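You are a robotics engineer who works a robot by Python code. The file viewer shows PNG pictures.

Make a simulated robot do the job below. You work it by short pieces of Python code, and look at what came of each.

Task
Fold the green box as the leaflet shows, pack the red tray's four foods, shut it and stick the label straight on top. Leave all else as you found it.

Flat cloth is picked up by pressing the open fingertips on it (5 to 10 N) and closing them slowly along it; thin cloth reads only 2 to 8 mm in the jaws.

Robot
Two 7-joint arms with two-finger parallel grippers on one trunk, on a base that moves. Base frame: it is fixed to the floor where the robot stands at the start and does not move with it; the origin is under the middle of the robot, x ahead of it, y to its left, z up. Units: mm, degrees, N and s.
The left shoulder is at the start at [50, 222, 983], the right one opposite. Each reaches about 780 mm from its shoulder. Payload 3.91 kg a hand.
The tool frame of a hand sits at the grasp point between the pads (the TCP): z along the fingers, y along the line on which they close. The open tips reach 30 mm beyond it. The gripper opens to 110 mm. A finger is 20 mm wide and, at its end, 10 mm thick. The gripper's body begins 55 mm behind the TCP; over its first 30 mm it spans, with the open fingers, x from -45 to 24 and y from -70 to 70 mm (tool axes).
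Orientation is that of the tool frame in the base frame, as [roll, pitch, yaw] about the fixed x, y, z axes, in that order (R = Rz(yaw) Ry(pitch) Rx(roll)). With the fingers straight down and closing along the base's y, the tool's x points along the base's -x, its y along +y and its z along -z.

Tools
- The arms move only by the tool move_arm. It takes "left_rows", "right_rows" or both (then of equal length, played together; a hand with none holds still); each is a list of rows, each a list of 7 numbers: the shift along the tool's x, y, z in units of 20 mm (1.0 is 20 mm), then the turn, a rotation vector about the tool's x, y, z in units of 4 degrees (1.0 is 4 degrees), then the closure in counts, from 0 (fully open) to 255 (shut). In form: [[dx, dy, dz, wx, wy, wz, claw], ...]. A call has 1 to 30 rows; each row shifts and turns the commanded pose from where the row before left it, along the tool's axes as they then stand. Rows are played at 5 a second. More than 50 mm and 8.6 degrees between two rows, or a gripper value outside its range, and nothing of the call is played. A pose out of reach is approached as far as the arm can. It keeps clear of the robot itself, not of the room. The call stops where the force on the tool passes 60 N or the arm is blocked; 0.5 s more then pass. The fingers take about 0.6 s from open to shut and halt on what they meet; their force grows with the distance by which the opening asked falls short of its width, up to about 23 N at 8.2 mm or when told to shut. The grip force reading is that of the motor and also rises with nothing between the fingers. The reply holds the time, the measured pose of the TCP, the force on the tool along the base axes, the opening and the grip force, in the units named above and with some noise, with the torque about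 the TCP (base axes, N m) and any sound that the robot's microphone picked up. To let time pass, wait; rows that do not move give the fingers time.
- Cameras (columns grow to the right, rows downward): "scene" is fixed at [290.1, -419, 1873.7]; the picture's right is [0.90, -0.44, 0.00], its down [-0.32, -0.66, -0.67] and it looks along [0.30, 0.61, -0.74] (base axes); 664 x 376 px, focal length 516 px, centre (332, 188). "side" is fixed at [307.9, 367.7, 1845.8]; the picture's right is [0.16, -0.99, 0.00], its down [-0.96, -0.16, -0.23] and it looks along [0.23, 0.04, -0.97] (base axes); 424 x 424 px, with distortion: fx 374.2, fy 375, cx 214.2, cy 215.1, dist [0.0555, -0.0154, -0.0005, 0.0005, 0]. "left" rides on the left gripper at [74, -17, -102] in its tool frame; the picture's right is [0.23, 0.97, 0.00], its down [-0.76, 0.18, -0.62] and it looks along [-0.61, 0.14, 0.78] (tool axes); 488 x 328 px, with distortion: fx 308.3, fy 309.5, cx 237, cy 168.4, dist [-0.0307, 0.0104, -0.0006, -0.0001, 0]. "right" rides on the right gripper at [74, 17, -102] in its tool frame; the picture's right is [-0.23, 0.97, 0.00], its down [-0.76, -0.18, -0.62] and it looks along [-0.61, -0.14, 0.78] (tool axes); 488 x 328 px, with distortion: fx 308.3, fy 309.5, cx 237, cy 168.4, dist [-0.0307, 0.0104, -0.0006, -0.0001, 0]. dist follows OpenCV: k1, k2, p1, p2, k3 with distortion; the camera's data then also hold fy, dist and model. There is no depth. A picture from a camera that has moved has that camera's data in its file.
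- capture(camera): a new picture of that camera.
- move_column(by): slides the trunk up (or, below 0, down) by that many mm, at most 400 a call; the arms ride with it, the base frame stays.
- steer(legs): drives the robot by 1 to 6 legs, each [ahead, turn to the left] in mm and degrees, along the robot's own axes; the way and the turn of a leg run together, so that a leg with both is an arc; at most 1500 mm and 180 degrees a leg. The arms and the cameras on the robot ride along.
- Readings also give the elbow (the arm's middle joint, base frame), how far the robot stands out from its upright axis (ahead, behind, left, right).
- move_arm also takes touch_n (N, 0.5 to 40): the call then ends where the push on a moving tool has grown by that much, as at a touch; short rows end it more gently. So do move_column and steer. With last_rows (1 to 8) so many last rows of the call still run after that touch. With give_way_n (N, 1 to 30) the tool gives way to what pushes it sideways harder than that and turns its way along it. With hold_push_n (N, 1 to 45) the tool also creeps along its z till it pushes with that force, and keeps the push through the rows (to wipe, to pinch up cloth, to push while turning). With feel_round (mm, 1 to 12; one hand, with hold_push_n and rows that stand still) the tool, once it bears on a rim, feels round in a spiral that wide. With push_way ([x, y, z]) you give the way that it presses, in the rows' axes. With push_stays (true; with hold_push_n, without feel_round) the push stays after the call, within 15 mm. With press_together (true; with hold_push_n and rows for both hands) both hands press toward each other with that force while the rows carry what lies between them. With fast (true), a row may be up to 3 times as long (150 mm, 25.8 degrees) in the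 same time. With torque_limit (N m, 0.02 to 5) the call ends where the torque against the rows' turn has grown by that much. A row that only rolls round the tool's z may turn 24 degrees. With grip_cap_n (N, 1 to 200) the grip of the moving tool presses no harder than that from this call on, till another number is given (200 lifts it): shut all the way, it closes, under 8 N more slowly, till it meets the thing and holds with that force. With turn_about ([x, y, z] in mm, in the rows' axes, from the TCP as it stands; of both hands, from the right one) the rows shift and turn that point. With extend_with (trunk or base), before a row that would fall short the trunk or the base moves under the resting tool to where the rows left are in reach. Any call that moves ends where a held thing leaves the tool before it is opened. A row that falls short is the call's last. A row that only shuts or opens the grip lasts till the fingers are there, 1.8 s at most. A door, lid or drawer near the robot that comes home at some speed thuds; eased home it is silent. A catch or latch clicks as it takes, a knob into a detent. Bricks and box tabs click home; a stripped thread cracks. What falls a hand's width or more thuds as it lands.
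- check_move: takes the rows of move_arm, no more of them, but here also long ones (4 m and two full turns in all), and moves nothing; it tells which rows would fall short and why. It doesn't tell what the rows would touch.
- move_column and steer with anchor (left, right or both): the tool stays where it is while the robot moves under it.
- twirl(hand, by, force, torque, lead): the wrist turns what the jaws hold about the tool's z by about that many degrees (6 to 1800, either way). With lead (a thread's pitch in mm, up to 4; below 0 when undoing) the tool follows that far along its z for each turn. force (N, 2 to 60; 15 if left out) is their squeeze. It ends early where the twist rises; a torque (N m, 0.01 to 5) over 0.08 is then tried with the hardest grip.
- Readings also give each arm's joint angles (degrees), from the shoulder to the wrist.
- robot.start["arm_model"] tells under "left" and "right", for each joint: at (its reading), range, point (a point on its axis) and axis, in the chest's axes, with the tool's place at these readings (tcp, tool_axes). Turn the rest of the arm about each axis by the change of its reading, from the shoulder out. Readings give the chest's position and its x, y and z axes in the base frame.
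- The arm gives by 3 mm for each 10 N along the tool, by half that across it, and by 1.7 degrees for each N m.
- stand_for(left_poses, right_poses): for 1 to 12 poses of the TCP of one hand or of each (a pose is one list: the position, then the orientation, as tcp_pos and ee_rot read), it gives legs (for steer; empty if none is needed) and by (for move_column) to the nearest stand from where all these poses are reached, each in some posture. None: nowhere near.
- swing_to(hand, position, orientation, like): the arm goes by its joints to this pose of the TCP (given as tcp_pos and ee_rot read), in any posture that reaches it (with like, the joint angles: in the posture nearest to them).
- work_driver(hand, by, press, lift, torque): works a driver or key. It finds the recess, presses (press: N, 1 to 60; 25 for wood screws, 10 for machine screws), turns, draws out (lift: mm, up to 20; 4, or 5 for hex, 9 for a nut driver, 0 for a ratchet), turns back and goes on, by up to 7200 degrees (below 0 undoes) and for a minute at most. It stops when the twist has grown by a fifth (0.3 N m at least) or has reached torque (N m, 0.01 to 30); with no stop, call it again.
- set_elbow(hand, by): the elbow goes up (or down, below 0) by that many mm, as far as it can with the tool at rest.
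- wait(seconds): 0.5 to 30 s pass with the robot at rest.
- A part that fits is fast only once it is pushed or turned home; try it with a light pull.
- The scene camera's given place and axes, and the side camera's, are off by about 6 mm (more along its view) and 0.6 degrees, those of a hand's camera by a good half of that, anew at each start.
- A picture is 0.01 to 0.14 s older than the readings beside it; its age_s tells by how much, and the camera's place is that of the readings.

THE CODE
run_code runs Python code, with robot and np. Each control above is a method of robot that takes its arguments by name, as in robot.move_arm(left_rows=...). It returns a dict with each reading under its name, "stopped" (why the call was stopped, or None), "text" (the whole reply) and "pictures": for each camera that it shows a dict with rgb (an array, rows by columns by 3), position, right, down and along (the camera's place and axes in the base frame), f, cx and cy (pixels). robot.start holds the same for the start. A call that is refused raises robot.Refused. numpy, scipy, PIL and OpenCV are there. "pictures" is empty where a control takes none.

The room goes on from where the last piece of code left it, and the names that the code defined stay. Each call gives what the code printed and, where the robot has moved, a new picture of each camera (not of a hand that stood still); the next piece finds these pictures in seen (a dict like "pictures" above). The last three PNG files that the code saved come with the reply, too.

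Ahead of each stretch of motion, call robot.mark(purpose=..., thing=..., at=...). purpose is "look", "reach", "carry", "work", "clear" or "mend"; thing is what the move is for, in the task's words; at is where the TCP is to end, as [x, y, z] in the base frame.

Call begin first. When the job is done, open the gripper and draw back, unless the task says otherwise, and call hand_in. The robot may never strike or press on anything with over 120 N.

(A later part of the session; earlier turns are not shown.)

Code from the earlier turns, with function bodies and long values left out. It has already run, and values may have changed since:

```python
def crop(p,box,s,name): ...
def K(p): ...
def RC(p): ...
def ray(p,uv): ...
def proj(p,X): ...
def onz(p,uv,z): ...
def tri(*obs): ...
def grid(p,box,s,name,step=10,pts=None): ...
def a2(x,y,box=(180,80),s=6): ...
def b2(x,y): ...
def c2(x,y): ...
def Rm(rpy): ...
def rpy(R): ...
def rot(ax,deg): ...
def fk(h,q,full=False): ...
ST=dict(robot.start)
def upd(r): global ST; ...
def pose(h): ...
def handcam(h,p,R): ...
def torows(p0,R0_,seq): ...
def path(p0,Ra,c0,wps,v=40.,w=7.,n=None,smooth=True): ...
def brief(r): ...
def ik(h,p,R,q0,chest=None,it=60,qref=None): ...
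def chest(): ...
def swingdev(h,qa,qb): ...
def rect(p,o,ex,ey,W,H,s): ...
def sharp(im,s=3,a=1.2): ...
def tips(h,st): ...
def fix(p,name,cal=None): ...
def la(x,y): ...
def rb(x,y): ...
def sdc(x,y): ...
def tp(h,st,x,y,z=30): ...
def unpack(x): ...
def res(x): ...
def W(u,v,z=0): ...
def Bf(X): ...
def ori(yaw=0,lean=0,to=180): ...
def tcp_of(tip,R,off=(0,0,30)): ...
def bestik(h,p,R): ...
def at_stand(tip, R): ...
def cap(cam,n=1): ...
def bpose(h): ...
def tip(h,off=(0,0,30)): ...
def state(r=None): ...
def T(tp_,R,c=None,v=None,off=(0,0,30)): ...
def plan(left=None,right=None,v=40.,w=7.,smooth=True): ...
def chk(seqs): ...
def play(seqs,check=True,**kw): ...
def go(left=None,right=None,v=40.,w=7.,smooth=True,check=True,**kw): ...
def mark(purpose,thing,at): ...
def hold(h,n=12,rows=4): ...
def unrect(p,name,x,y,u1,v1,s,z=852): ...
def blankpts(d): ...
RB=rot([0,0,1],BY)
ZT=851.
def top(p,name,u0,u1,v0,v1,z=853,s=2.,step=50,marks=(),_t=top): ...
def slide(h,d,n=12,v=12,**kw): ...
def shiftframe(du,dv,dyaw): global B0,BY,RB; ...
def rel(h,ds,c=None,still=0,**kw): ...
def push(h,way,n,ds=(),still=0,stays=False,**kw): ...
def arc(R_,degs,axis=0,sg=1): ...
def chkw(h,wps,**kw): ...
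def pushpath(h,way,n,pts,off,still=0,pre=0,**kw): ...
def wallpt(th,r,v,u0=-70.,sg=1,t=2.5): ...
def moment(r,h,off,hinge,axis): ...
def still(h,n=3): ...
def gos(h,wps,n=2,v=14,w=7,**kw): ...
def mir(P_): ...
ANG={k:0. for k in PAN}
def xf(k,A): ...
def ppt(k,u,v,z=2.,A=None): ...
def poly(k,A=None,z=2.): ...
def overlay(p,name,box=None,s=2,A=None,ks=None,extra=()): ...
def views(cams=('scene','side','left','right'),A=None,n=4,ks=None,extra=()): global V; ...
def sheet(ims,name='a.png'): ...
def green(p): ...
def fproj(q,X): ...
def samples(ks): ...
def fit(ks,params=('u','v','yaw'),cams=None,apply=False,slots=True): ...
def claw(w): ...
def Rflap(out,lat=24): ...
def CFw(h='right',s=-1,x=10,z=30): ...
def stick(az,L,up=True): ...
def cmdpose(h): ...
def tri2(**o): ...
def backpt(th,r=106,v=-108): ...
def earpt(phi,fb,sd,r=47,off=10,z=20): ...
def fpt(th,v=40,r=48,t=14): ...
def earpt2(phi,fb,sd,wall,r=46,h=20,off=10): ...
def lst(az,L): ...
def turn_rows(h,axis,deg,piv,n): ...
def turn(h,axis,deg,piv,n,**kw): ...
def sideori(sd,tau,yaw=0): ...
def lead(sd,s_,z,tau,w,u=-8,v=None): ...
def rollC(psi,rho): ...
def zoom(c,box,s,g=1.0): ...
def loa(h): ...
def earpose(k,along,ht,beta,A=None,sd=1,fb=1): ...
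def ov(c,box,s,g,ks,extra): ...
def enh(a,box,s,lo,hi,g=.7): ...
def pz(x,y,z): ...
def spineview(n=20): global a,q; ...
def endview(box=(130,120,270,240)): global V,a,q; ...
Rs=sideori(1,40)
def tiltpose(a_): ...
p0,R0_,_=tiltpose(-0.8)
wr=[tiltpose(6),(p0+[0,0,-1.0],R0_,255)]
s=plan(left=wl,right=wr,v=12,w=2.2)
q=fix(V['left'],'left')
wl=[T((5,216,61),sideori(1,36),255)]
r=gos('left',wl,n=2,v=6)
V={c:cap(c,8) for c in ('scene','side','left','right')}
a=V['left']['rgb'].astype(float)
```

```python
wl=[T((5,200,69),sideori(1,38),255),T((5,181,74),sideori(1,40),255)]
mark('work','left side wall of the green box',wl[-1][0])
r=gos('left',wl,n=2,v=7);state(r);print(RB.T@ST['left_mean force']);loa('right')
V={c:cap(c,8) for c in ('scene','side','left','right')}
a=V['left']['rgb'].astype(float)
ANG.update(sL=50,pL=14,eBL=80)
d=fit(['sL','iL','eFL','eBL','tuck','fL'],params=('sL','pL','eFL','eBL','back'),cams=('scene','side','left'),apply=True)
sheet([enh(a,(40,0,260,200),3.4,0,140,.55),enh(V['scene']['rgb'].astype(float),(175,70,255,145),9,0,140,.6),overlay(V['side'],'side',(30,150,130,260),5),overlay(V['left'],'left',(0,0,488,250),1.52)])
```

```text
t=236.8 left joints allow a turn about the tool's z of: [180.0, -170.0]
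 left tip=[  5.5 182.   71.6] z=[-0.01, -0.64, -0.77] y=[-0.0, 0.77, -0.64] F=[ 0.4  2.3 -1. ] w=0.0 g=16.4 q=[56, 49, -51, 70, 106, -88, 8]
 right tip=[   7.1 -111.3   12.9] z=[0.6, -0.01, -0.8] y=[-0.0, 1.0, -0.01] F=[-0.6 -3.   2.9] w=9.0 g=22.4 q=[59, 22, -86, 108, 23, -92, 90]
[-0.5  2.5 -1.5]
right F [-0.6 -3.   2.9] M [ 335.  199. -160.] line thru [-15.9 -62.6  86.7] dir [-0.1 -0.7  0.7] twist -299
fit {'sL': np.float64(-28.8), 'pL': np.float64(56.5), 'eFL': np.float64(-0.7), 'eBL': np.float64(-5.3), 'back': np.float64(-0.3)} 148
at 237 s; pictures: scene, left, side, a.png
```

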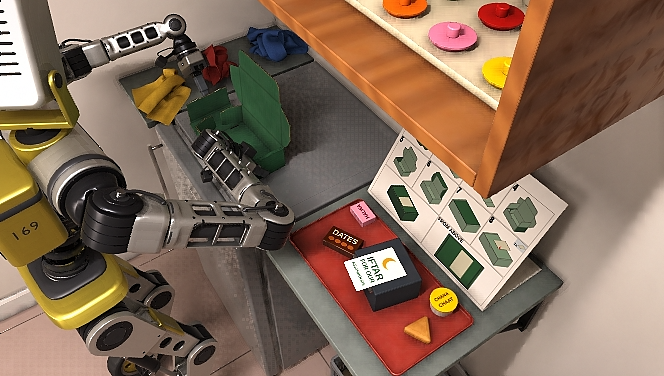

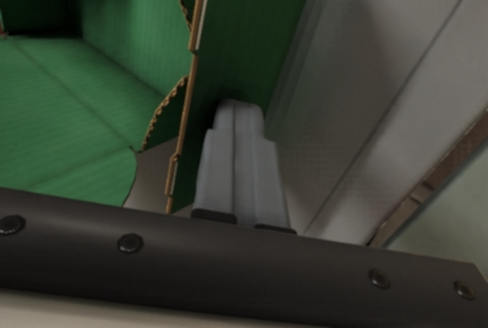

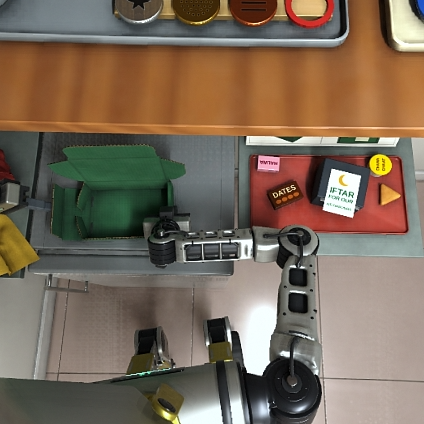

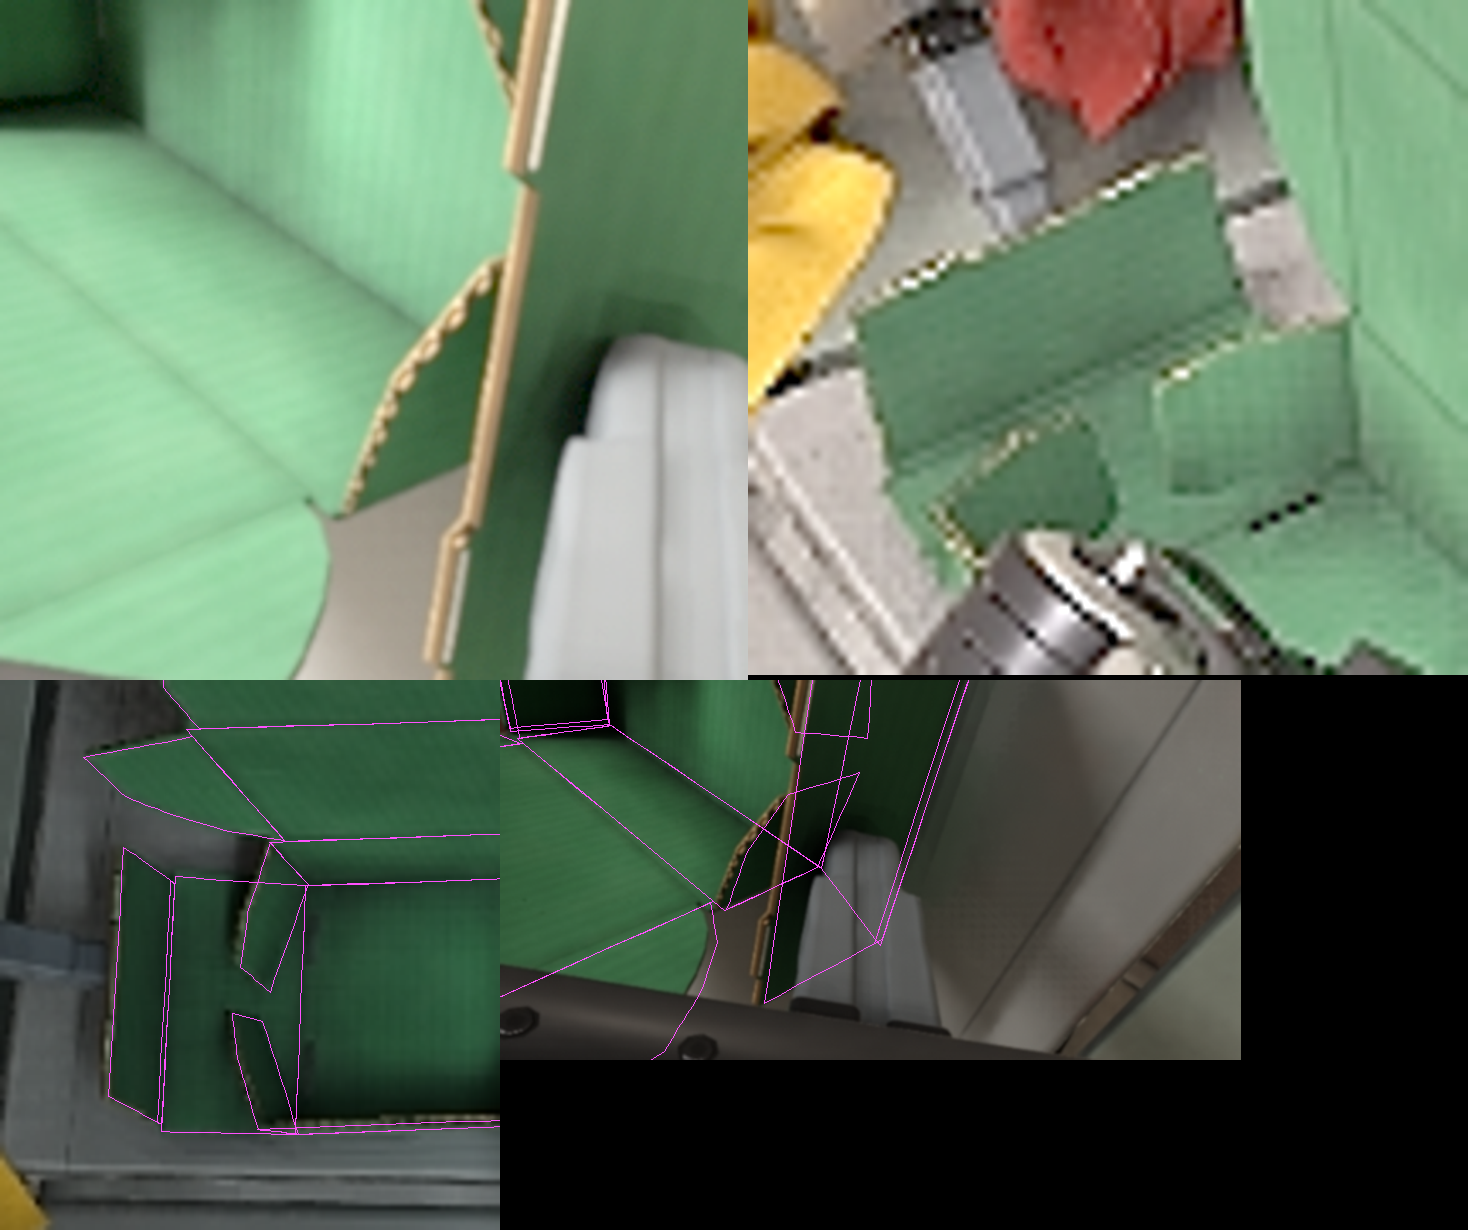

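```python
sheet([top(V['scene'],'scene',-150,200,100,450,z=ZT+10,s=2.),top(V['side'],'side',-150,200,100,450,z=ZT+10,s=2.)])
print({k:round(float(v),1) for k,v in ANG.items()})
```

```text
{'base': 0.0, 'front': 83.0, 'back': 86.0, 'eFL': 72.7, 'eFR': 90.0, 'eBL': 74.7, 'eBR': 90.0, 'lid': 0.0, 'tuck': 0.0, 'fL': 0.0, 'fR': 9.0, 'sL': 21.2, 'pL': 70.5, 'iL': 0.0, 'sR': 90.0, 'pR': 75.0, 'iR': 105.0}
at 237 s; pictures: a.png
```

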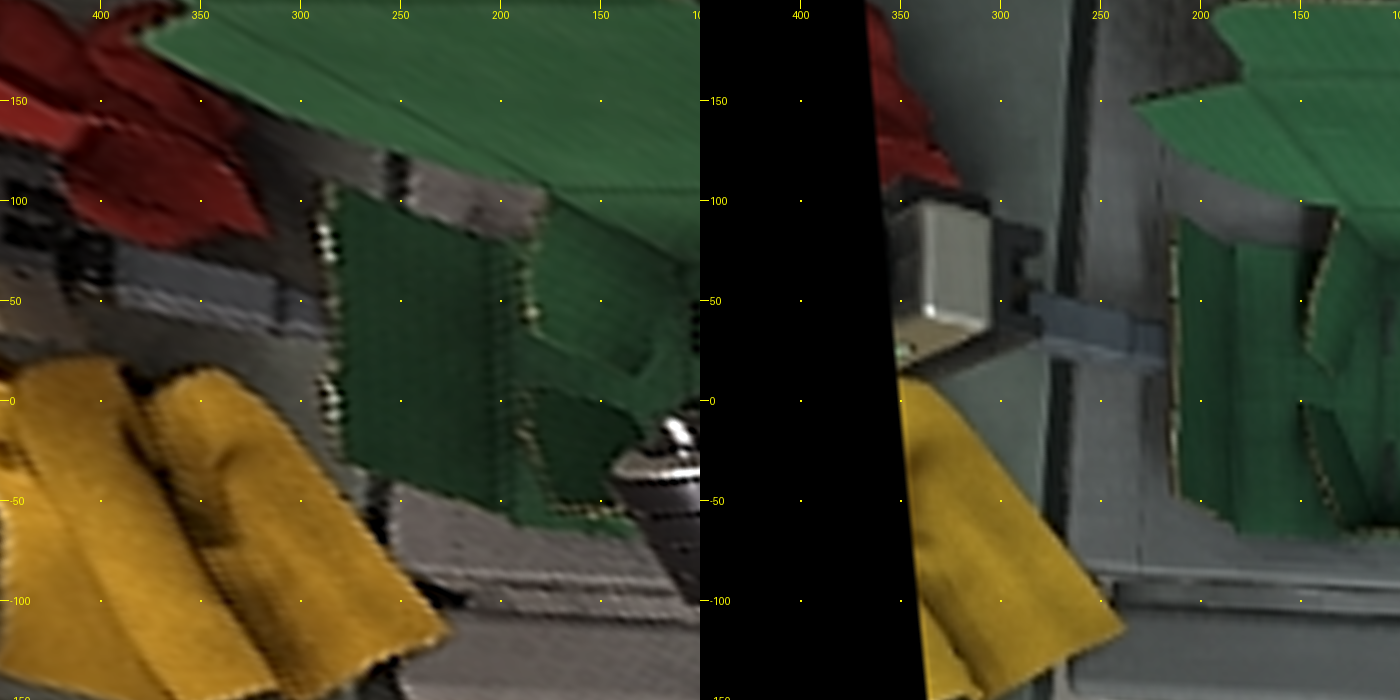

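```python
def knee(al,tau=34,up=7,bend=55):
    a_=np.radians(al);b=np.radians(al+bend)
    c=np.array([113.4,.5])+66.6*np.array([np.cos(a_),np.sin(a_)])+up*np.array([np.cos(b),np.sin(b)])+1.2*np.array([np.sin(b),-np.cos(b)])
    t=np.radians(tau);c=c+8*np.array([np.cos(t),-np.sin(t)])
    return T((6,c[0],c[1]),sideori(1,tau),255)
wl=[T((5,167,73),sideori(1,40),255,9),T((6,204,54),sideori(1,36),255,20),T((6,198,31),sideori(1,34),255,14),knee(14)+(8,),knee(24),knee(32),knee(40)]
print([(w[0]+w[1]@[0,0,30]).round() for w in wl])
mark('work','left side wall of the green box',wl[-1][0])
r=gos('left',wl,n=2,v=6);state(r);print(RB.T@ST['left_mean force']);loa('right')
V={c:cap(c,8) for c in ('scene','side','left','right')}
a=V['left']['rgb'].astype(float)
ANG.update(sL=38,pL=58,eBL=78)
d=fit(['sL','iL','eFL','eBL','tuck','fL'],params=('sL','pL','eFL','eBL','back'),cams=('scene','side','left'),apply=True)
sheet([enh(a,(40,0,260,200),3.4,0,140,.55),enh(V['scene']['rgb'].astype(float),(175,70,255,145),9,0,140,.6),overlay(V['side'],'side',(30,150,130,260),5),overlay(V['left'],'left',(0,0,488,250),1.52)])
```

```text
[array([  5., 167.,  73.]), array([  6., 204.,  54.]), array([  6., 198.,  31.]), array([  6., 188.,  18.]), array([  6., 183.,  30.]), array([  6., 178.,  38.]), array([  6., 172.,  46.])]
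t=239.9 left joints allow a turn about the tool's z of: [180.0, -160.0]
 left tip=[  5.9 179.1  44. ] z=[0.0, -0.55, -0.84] y=[-0.0, 0.84, -0.55] F=[ 1.7 11.  -3.3] w=0.0 g=16.4 q=[55, 48, -53, 73, 98, -85, 10]
 right tip=[   7.9 -110.9   14.5] z=[0.61, 0.02, -0.79] y=[-0.02, 1.0, 0.01] F=[ -1.9 -10.7   4.9] w=9.3 g=22.8 q=[59, 23, -86, 109, 23, -90, 90]
[ 1.9 11.1 -3.8]
right F [ -1.9 -10.7   4.9] M [1096.  129.  250.] line thru [-33.5 -70.5 118.9] dir [-0.2 -0.9  0.4] twist -190
fit {'sL': np.float64(-4.8), 'pL': np.float64(3.2), 'eFL': np.float64(1.5), 'eBL': np.float64(-5.9), 'back': np.float64(-1.0)} 123
at 240 s; pictures: scene, left, side, a.png
```

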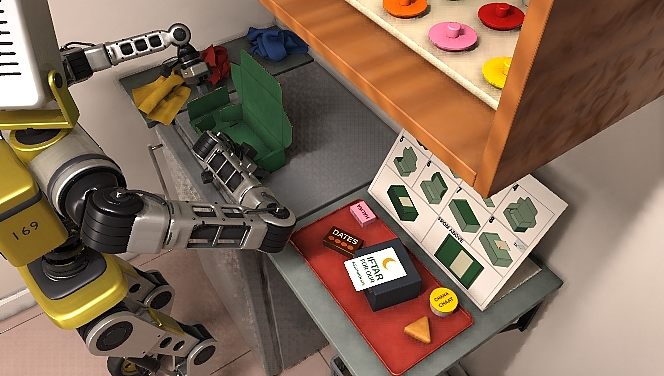

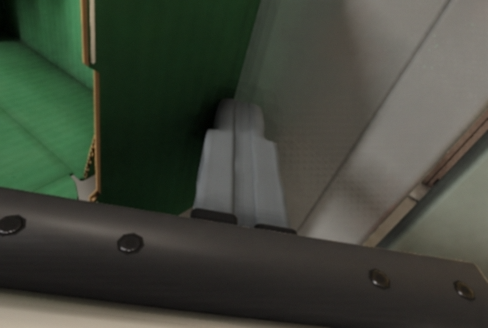

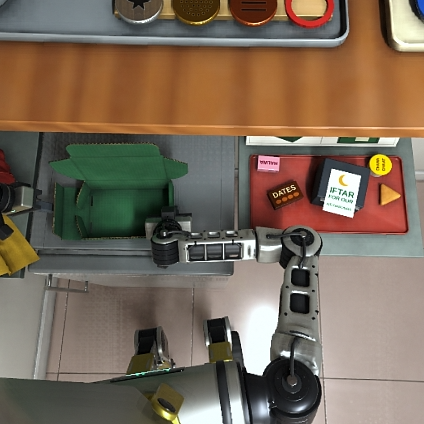

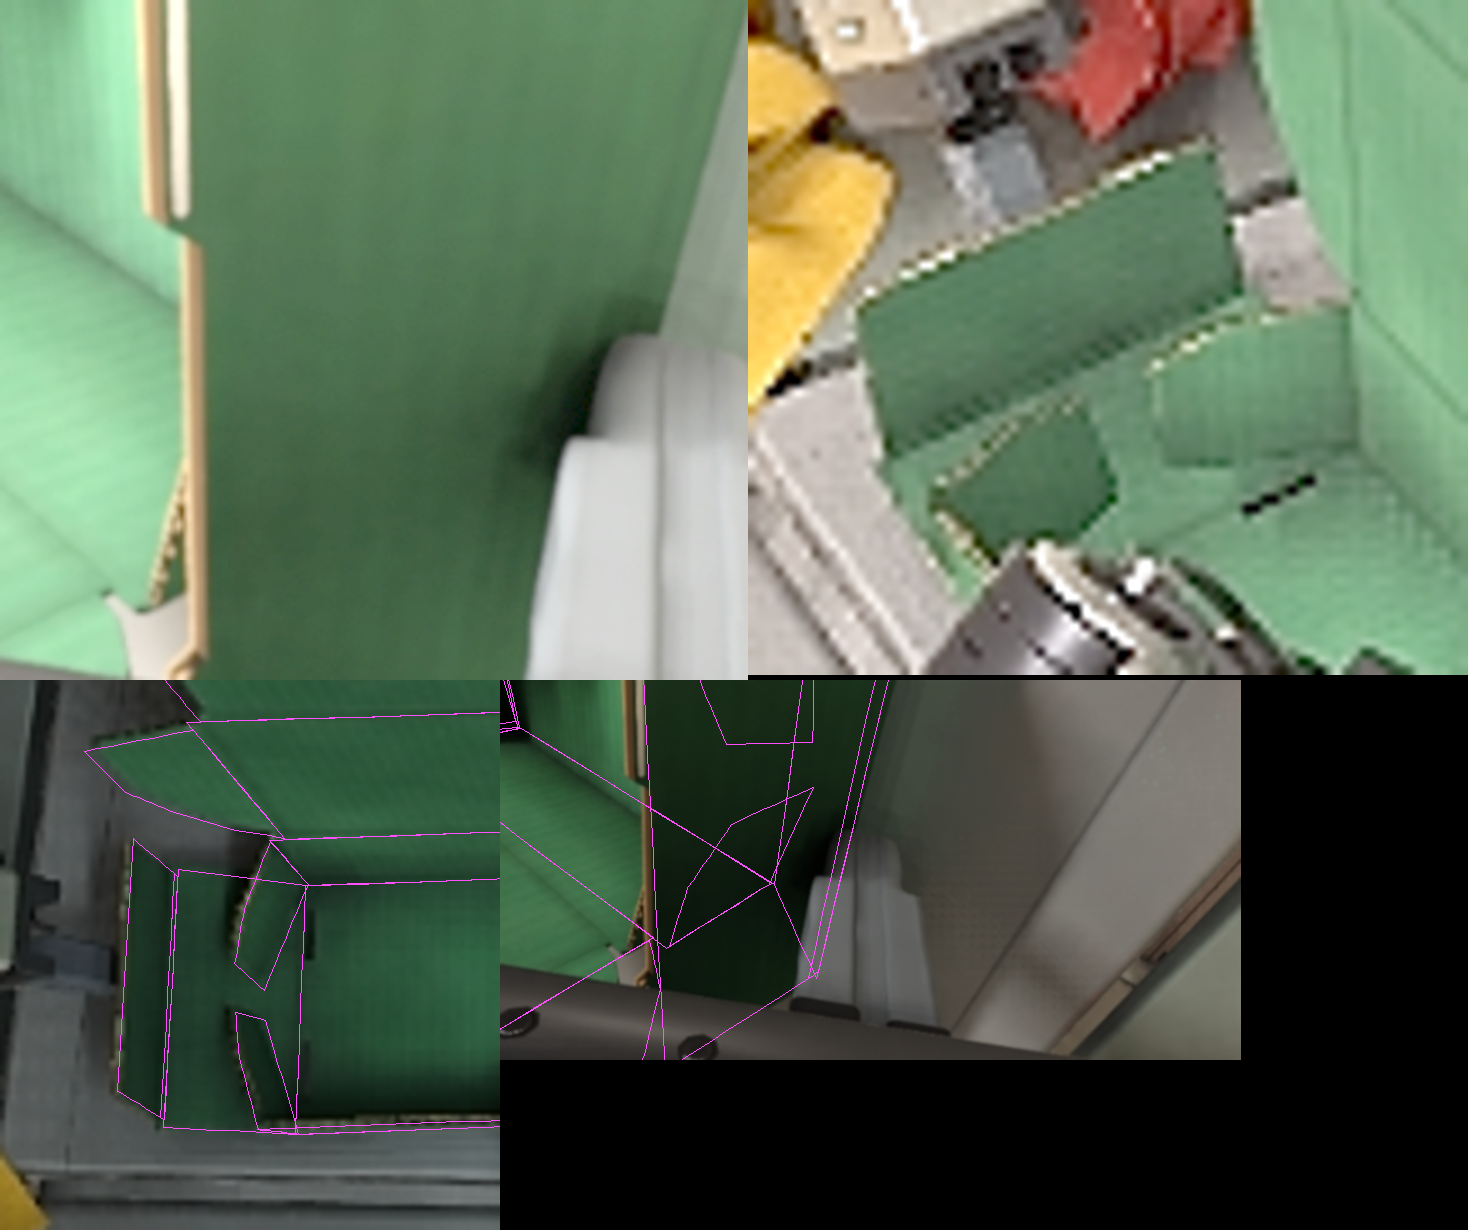

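```python
wl=[T((6,200,46),sideori(1,34),255,10),T((4,224,80),sideori(1,30),255),T((2,222,106),sideori(1,26),claw(12)),T((0,212,106),sideori(1,24),claw(44),8)]
mark('mend','left side wall of the green box',wl[-1][0])
r=gos('left',wl,n=1,v=18);state(r)
V={c:cap(c,8) for c in ('scene','side','left','right')}
ANG.update(sL=18,pL=50,eBL=73)
d=fit(['sL','iL','eFL','eBL','tuck','fL','front','fR'],params=('u','v','yaw','sL','pL','eFL','eBL','back'),cams=('scene','side','left'),apply=True)
print({k:round(float(v),1) for k,v in ANG.items()})
sheet([overlay(V['scene'],'scene',(170,40,370,240),3.7),overlay(V['side'],'side',(30,110,240,280),3.5),overlay(V['left'],'left',(0,0,488,250),1.52)])
```

```text
t=241.9 left joints allow a turn about the tool's z of: [180.0, -150.0]
 left tip=[  1.5 211.3 106. ] z=[0.0, -0.42, -0.91] y=[0.01, 0.91, -0.42] F=[ 0.5 -0.9 -0.3] w=43.5 g=0.0 q=[64, 52, -54, 77, 95, -94, 16]
 right tip=[   7.2 -108.9   13.1] z=[0.6, -0.0, -0.8] y=[-0.01, 1.0, -0.01] F=[0.7 0.6 3.6] w=9.2 g=22.7 q=[60, 21, -87, 108, 23, -92, 90]
fit {'u': np.float64(-1.6), 'v': np.float64(2.5), 'yaw': np.float64(-0.4), 'sL': np.float64(-13.1), 'pL': np.float64(-9.3), 'eFL': np.float64(22.0), 'eBL': np.float64(-2.0), 'back': np.float64(0.3)} 167
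{'base': 0.0, 'front': 83.0, 'back': 85.3, 'eFL': 96.2, 'eFR': 90.0, 'eBL': 71.0, 'eBR': 90.0, 'lid': 0.0, 'tuck': 0.0, 'fL': 0.0, 'fR': 9.0, 'sL': 4.9, 'pL': 40.7, 'iL': 0.0, 'sR': 90.0, 'pR': 75.0, 'iR': 105.0}
at 242 s; pictures: scene, right, left, side, a.png
```

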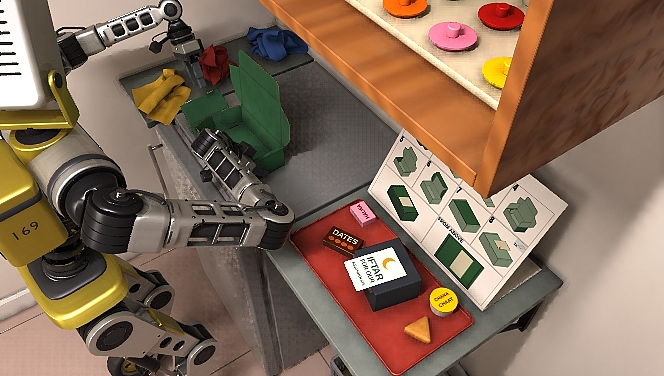

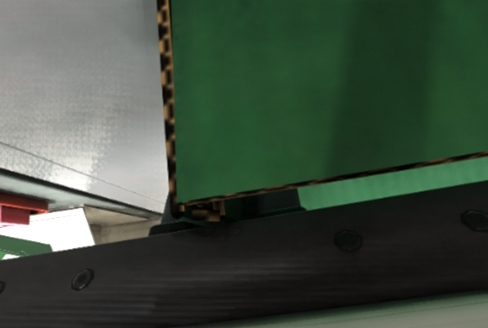

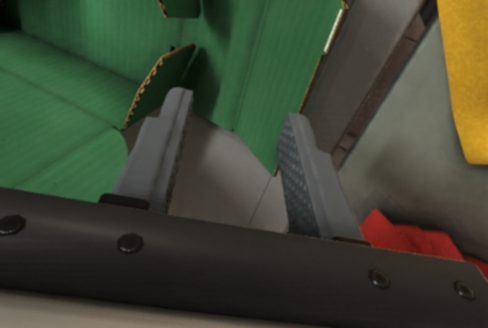

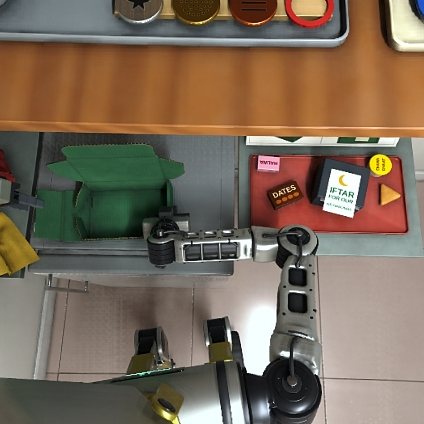

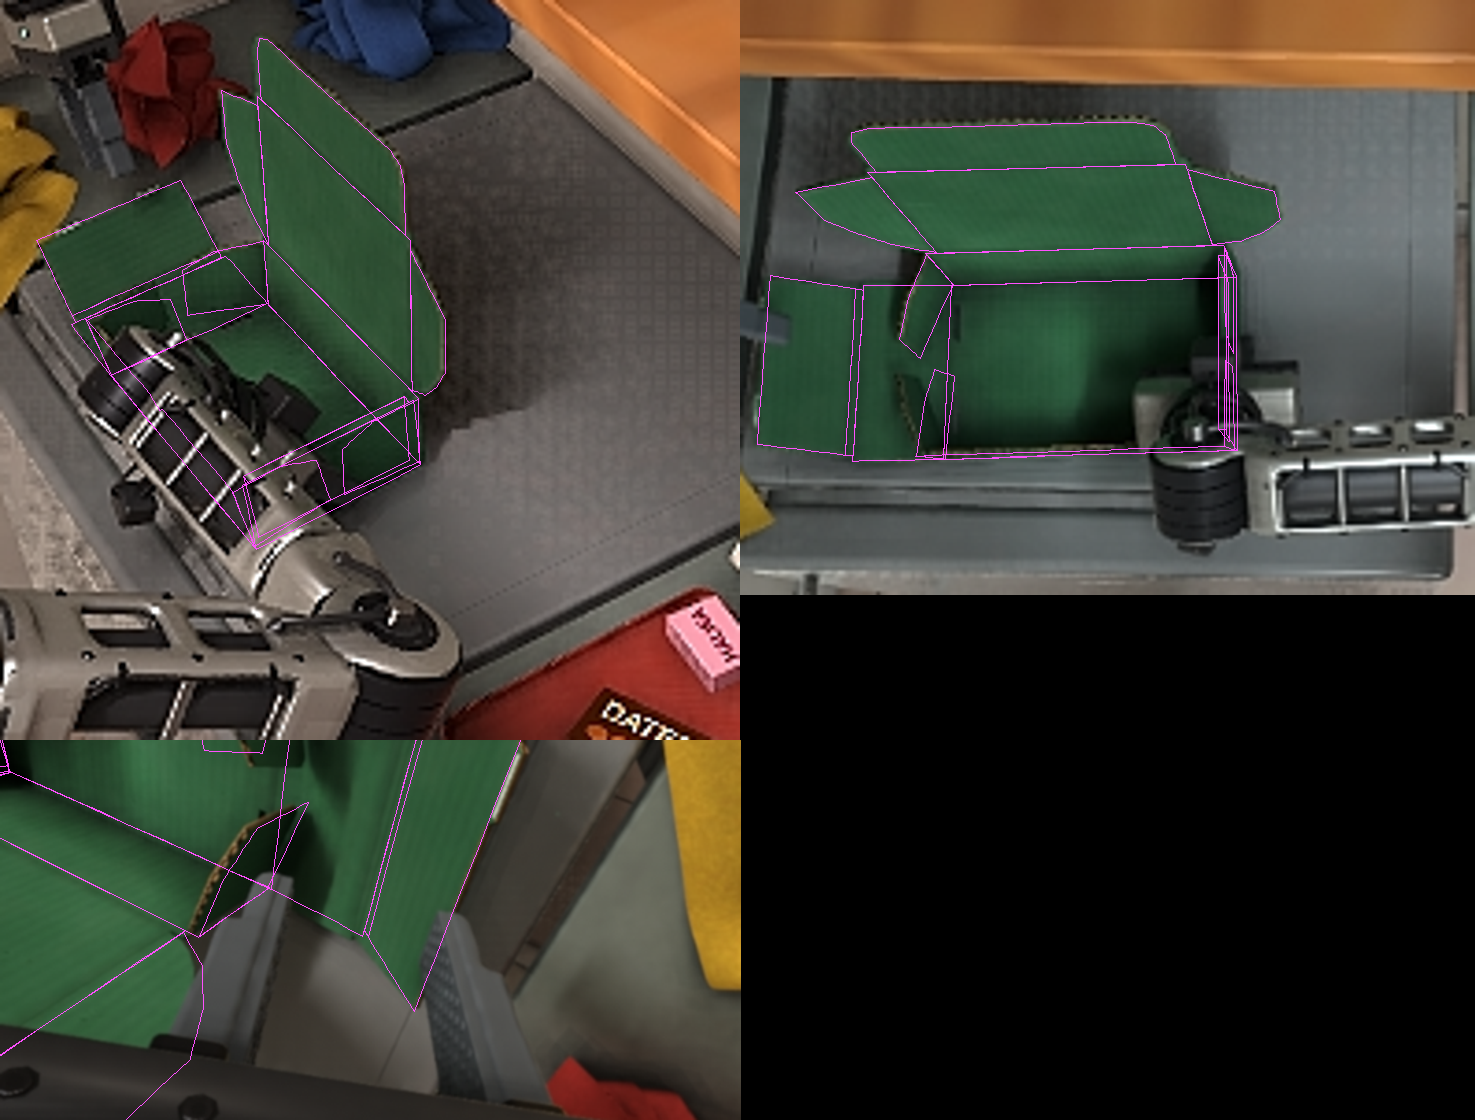

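```python
ANG['eFL']=73
def inpinch(al,tau,rho=28,c=255,u=4):
    a_=np.radians(al);b=np.radians(90-tau)
    P_=np.array([113.4,.5])+66.6*np.array([np.cos(a_),np.sin(a_)])+(6+rho)*np.array([np.cos(b),np.sin(b)])
    return T((u,P_[0],P_[1]),sideori(1,tau),c)
wl=[inpinch(6,41,88,claw(34)),inpinch(6,42,28,claw(26))+(16,),inpinch(6,42,28,255)]
print([(w[0]+w[1]@[0,0,30]).round() for w in wl])
mark('reach','left inner wall of the green box',wl[-1][0])
r=gos('left',wl,n=2,v=20);state(r)
Rr90=rot([0,1,0],-4)@ori(90,15,-90)
tr=tip('right');pr,Rr=bpose('right')
wr=[T(tr,Rr,claw(24)),T(tr+[-12,0,68],Rr,claw(26),24),T((-28,-20,105),ori(45,14,-150),claw(32)),T((-8,110,100),Rr90,claw(32)),T((-1,142,78),Rr90,claw(32),18)]
print(chkw('right',wr,v=36))
views()
```

```text
[array([  4., 241.,  78.]), array([  4., 202.,  33.]), array([  4., 202.,  33.])]
t=244.5 left joints allow a turn about the tool's z of: [170.0, -180.0]
 left tip=[  2.5 200.9  33.9] z=[-0.01, -0.67, -0.74] y=[0.01, 0.74, -0.67] F=[-0.1 -2.9  0.3] w=2.4 g=23.7 q=[54, 48, -52, 62, 107, -88, -2]
 right tip=[  10.3 -111.3   12.6] z=[0.6, -0.0, -0.8] y=[-0.02, 1.0, -0.01] F=[0.3 2.9 2.9] w=9.2 g=22.8 q=[60, 21, -86, 108, 24, -92, 89]
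(20, 'every row is in reach')
at 245 s; pictures: scene, left, side, a.png
```

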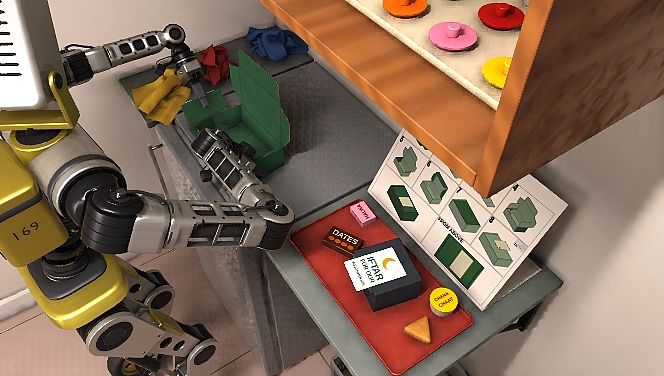

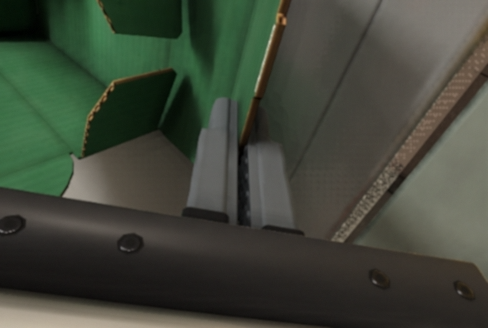

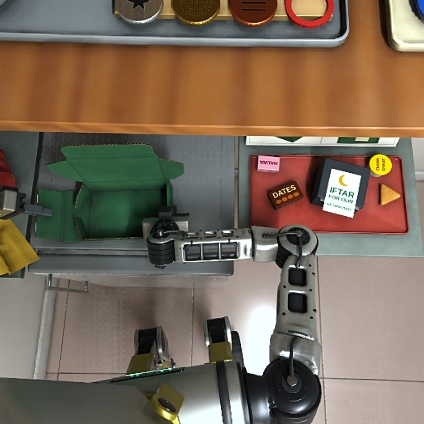

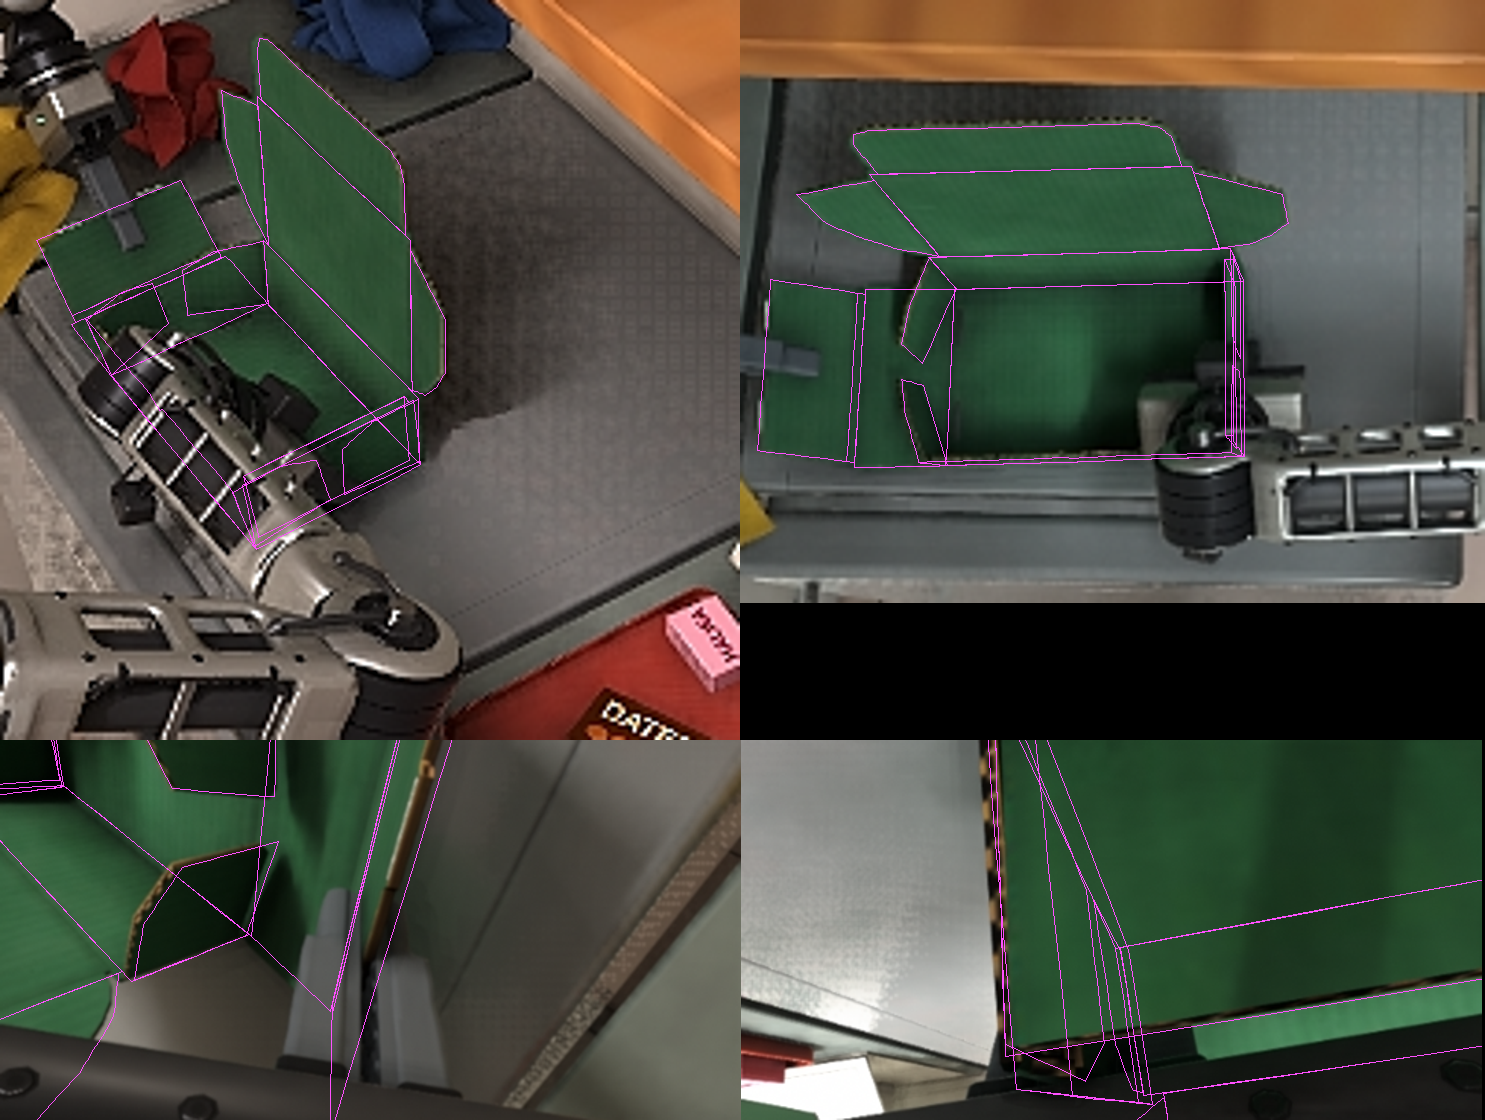

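```python
mark('reach','left ears of the green box',wr[-1][0])
r=gos('right',wr,n=1,v=36);state(r)
views()
```

```text
t=249.7 right joints allow a turn about the tool's z of: [190.0, -150.0]
 left tip=[  3.4 203.7  32.7] z=[-0.01, -0.67, -0.74] y=[-0.0, 0.74, -0.67] F=[-0.3 -0.  -0.3] w=2.4 g=22.9 q=[54, 48, -52, 61, 107, -88, -2]
 right tip=[ -1.8 142.9  77.6] z=[0.07, 0.25, -0.96] y=[-1.0, 0.01, -0.08] F=[-0.1 -0.3  0.4] w=32.0 g=0.0 q=[82, -23, -87, 39, 82, -73, -22]
at 250 s; pictures: scene, right, side, a.png
```

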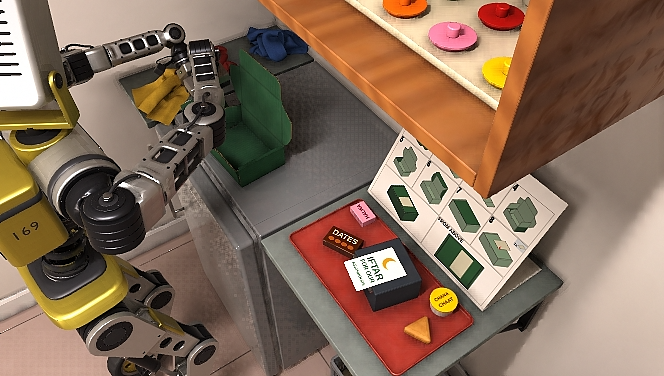

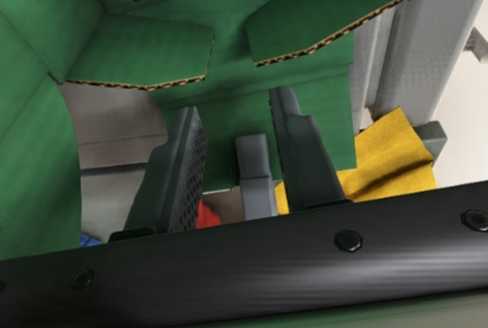

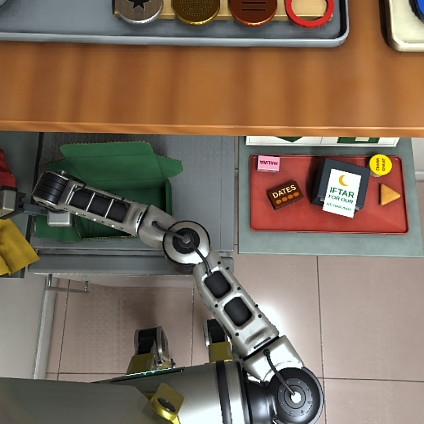

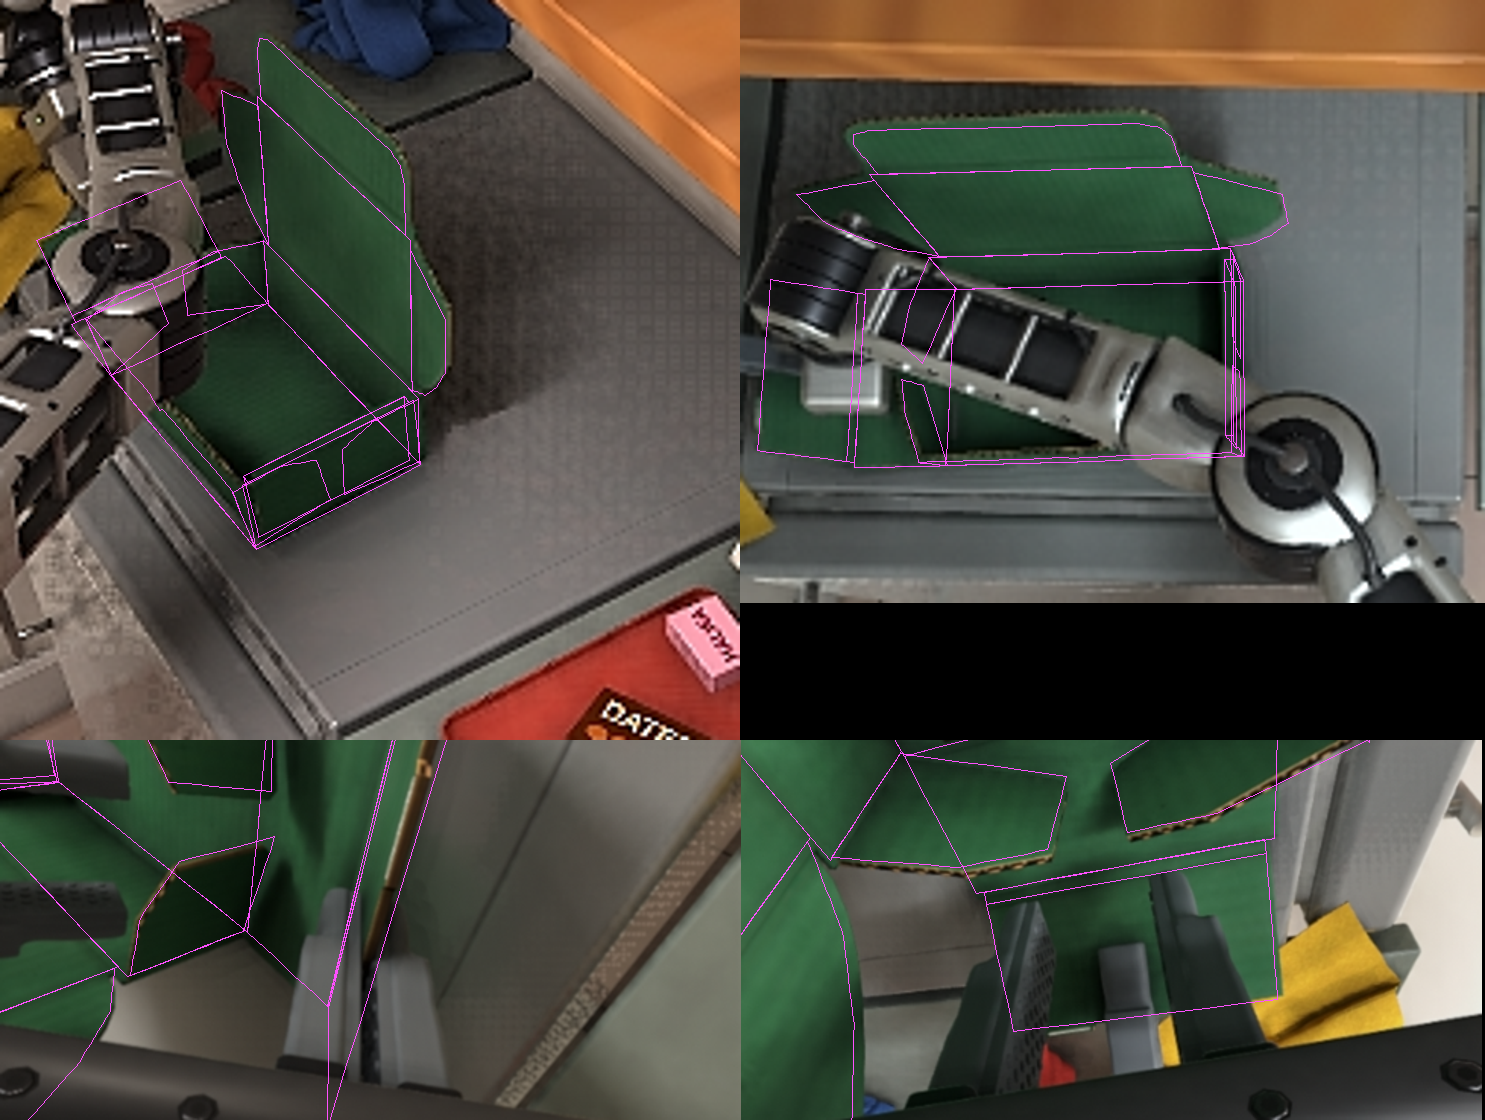

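```python
d=fit(['sL','iL','eFL','eBL','tuck','fL','front','fR'],params=('u','v','yaw','sL','pL','back','eFL','eBL'),cams=('scene','left','right'),apply=True)
state()
wr=[T((-1,149,60),Rr90,claw(32)),T((-1,148,42),Rr90,claw(32)),T((-1,122,32),Rr90,claw(32)),T((-1,101,20),Rr90,claw(32)),T((-1,100,6),Rr90,claw(32),8)]
print(chkw('right',wr,v=13))
mark('work','left ears of the green box',wr[-1][0])
r=gos('right',wr,n=1,v=13);state(r)
ANG.update(eFL=122,eBL=122)
views()
```

```text
fit {'u': np.float64(4.0), 'v': np.float64(-0.2), 'yaw': np.float64(1.5), 'sL': np.float64(0.2), 'pL': np.float64(2.2), 'back': np.float64(0.3), 'eFL': np.float64(-0.8), 'eBL': np.float64(-1.7)} 127
 left tip=[  4.8 203.9  32.7] z=[-0.03, -0.67, -0.74] y=[0.02, 0.74, -0.67] F=[-0.3 -0.  -0.3] w=2.4 g=22.9 q=[54, 48, -52, 61, 107, -88, -2]
 right tip=[ -2.  143.2  77.6] z=[0.08, 0.25, -0.96] y=[-1.0, 0.03, -0.08] F=[-0.1 -0.3  0.4] w=32.0 g=0.0 q=[82, -23, -87, 39, 82, -73, -22]
(9, 'right hand would fall short: row 1 (row 1: joint 2 at its end (1 is at the shoulder); short by 11.0 mm and 1.0 degrees; another posture of the arm reaches the last pose; with extend_with the robot looks for a place from which the rows are in reach)')
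Traceback (most recent call last):
  File "code124", line 6, in <module>
    r=gos('right',wr,n=1,v=13);state(r)
  File "code40", line 9, in gos
    s=plan(**{h:wps},v=v,w=w);s[h]+= [s[h][-1]]*n;return play(s,**kw)
                                                         ~~~~^^^^^^^^
  File "code25", line 38, in play
    if 'every row' not in t: raise RuntimeError(t)
                             ^^^^^^^^^^^^^^^^^^^^^
RuntimeError: right hand would fall short: row 1 (row 1: joint 2 at its end (1 is at the shoulder); short by 11.0 mm and 1.0 degrees; another posture of the arm reaches the last pose; with extend_with the robot looks for a place from which the rows are in reach)
at 250 s; pictures: scene, side
```

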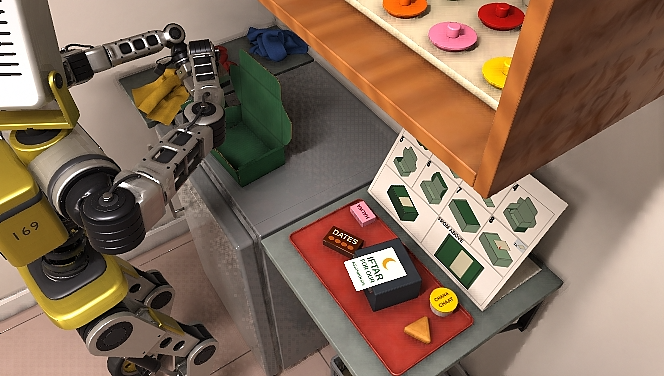

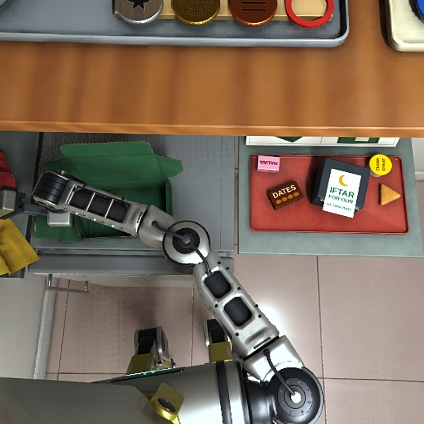

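```python
def R90(l,f=4): return rot([0,1,0],-f)@ori(90,l,-90)
for s1,l1 in((146,17),(147,19),(149,21)):
    wr=[T((-1,s1-1,62),R90(l1),claw(32)),T((-1,s1,42),R90(l1),claw(32)),T((-1,122,32),R90(16),claw(32)),T((-1,101,20),R90(14),claw(32)),T((-1,100,6),R90(14),claw(32),8)]
    print(s1,l1,chkw('right',wr,v=13))
```

```text
146 17 (9, 'every row is in reach')
147 19 (9, 'every row is in reach')
149 21 (9, 'every row is in reach')
at 250 s; pictures: scene, side
```

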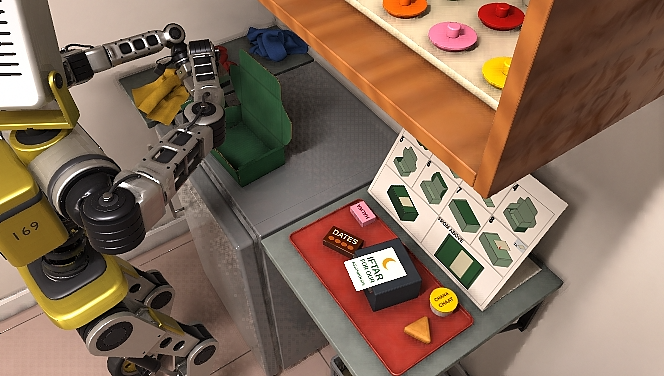

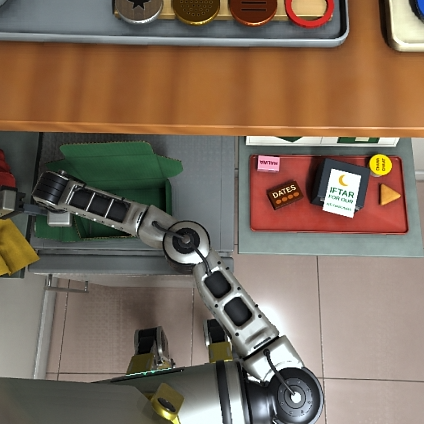

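```python
wr=[T((-1,147,62),R90(20),claw(32)),T((-1,148,42),R90(20),claw(32)),T((-1,122,32),R90(17,2),claw(32)),T((-1,101,20),R90(14,1),claw(32)),T((-1,100,8),R90(14,0),claw(32),8)]
mark('work','left ears of the green box',wr[-1][0])
r=gos('right',wr,n=1,v=13);state(r)
ANG.update(eFL=122,eBL=122)
views()
```

```text
t=252.0 right joints allow a turn about the tool's z of: [200.0, -140.0]
 left tip=[  4.9 203.4  32.7] z=[-0.02, -0.67, -0.74] y=[0.02, 0.74, -0.67] F=[-0.5 -1.1  0.7] w=2.4 g=23.5 q=[54, 48, -52, 62, 107, -88, -2]
 right tip=[-0.8 98.6  8.9] z=[0.01, 0.24, -0.97] y=[-1.0, 0.0, -0.01] F=[-0.9  0.2  0.4] w=31.6 g=0.1 q=[74, -16, -88, 44, 80, -70, -26]
at 252 s; pictures: scene, right, side, a.png
```

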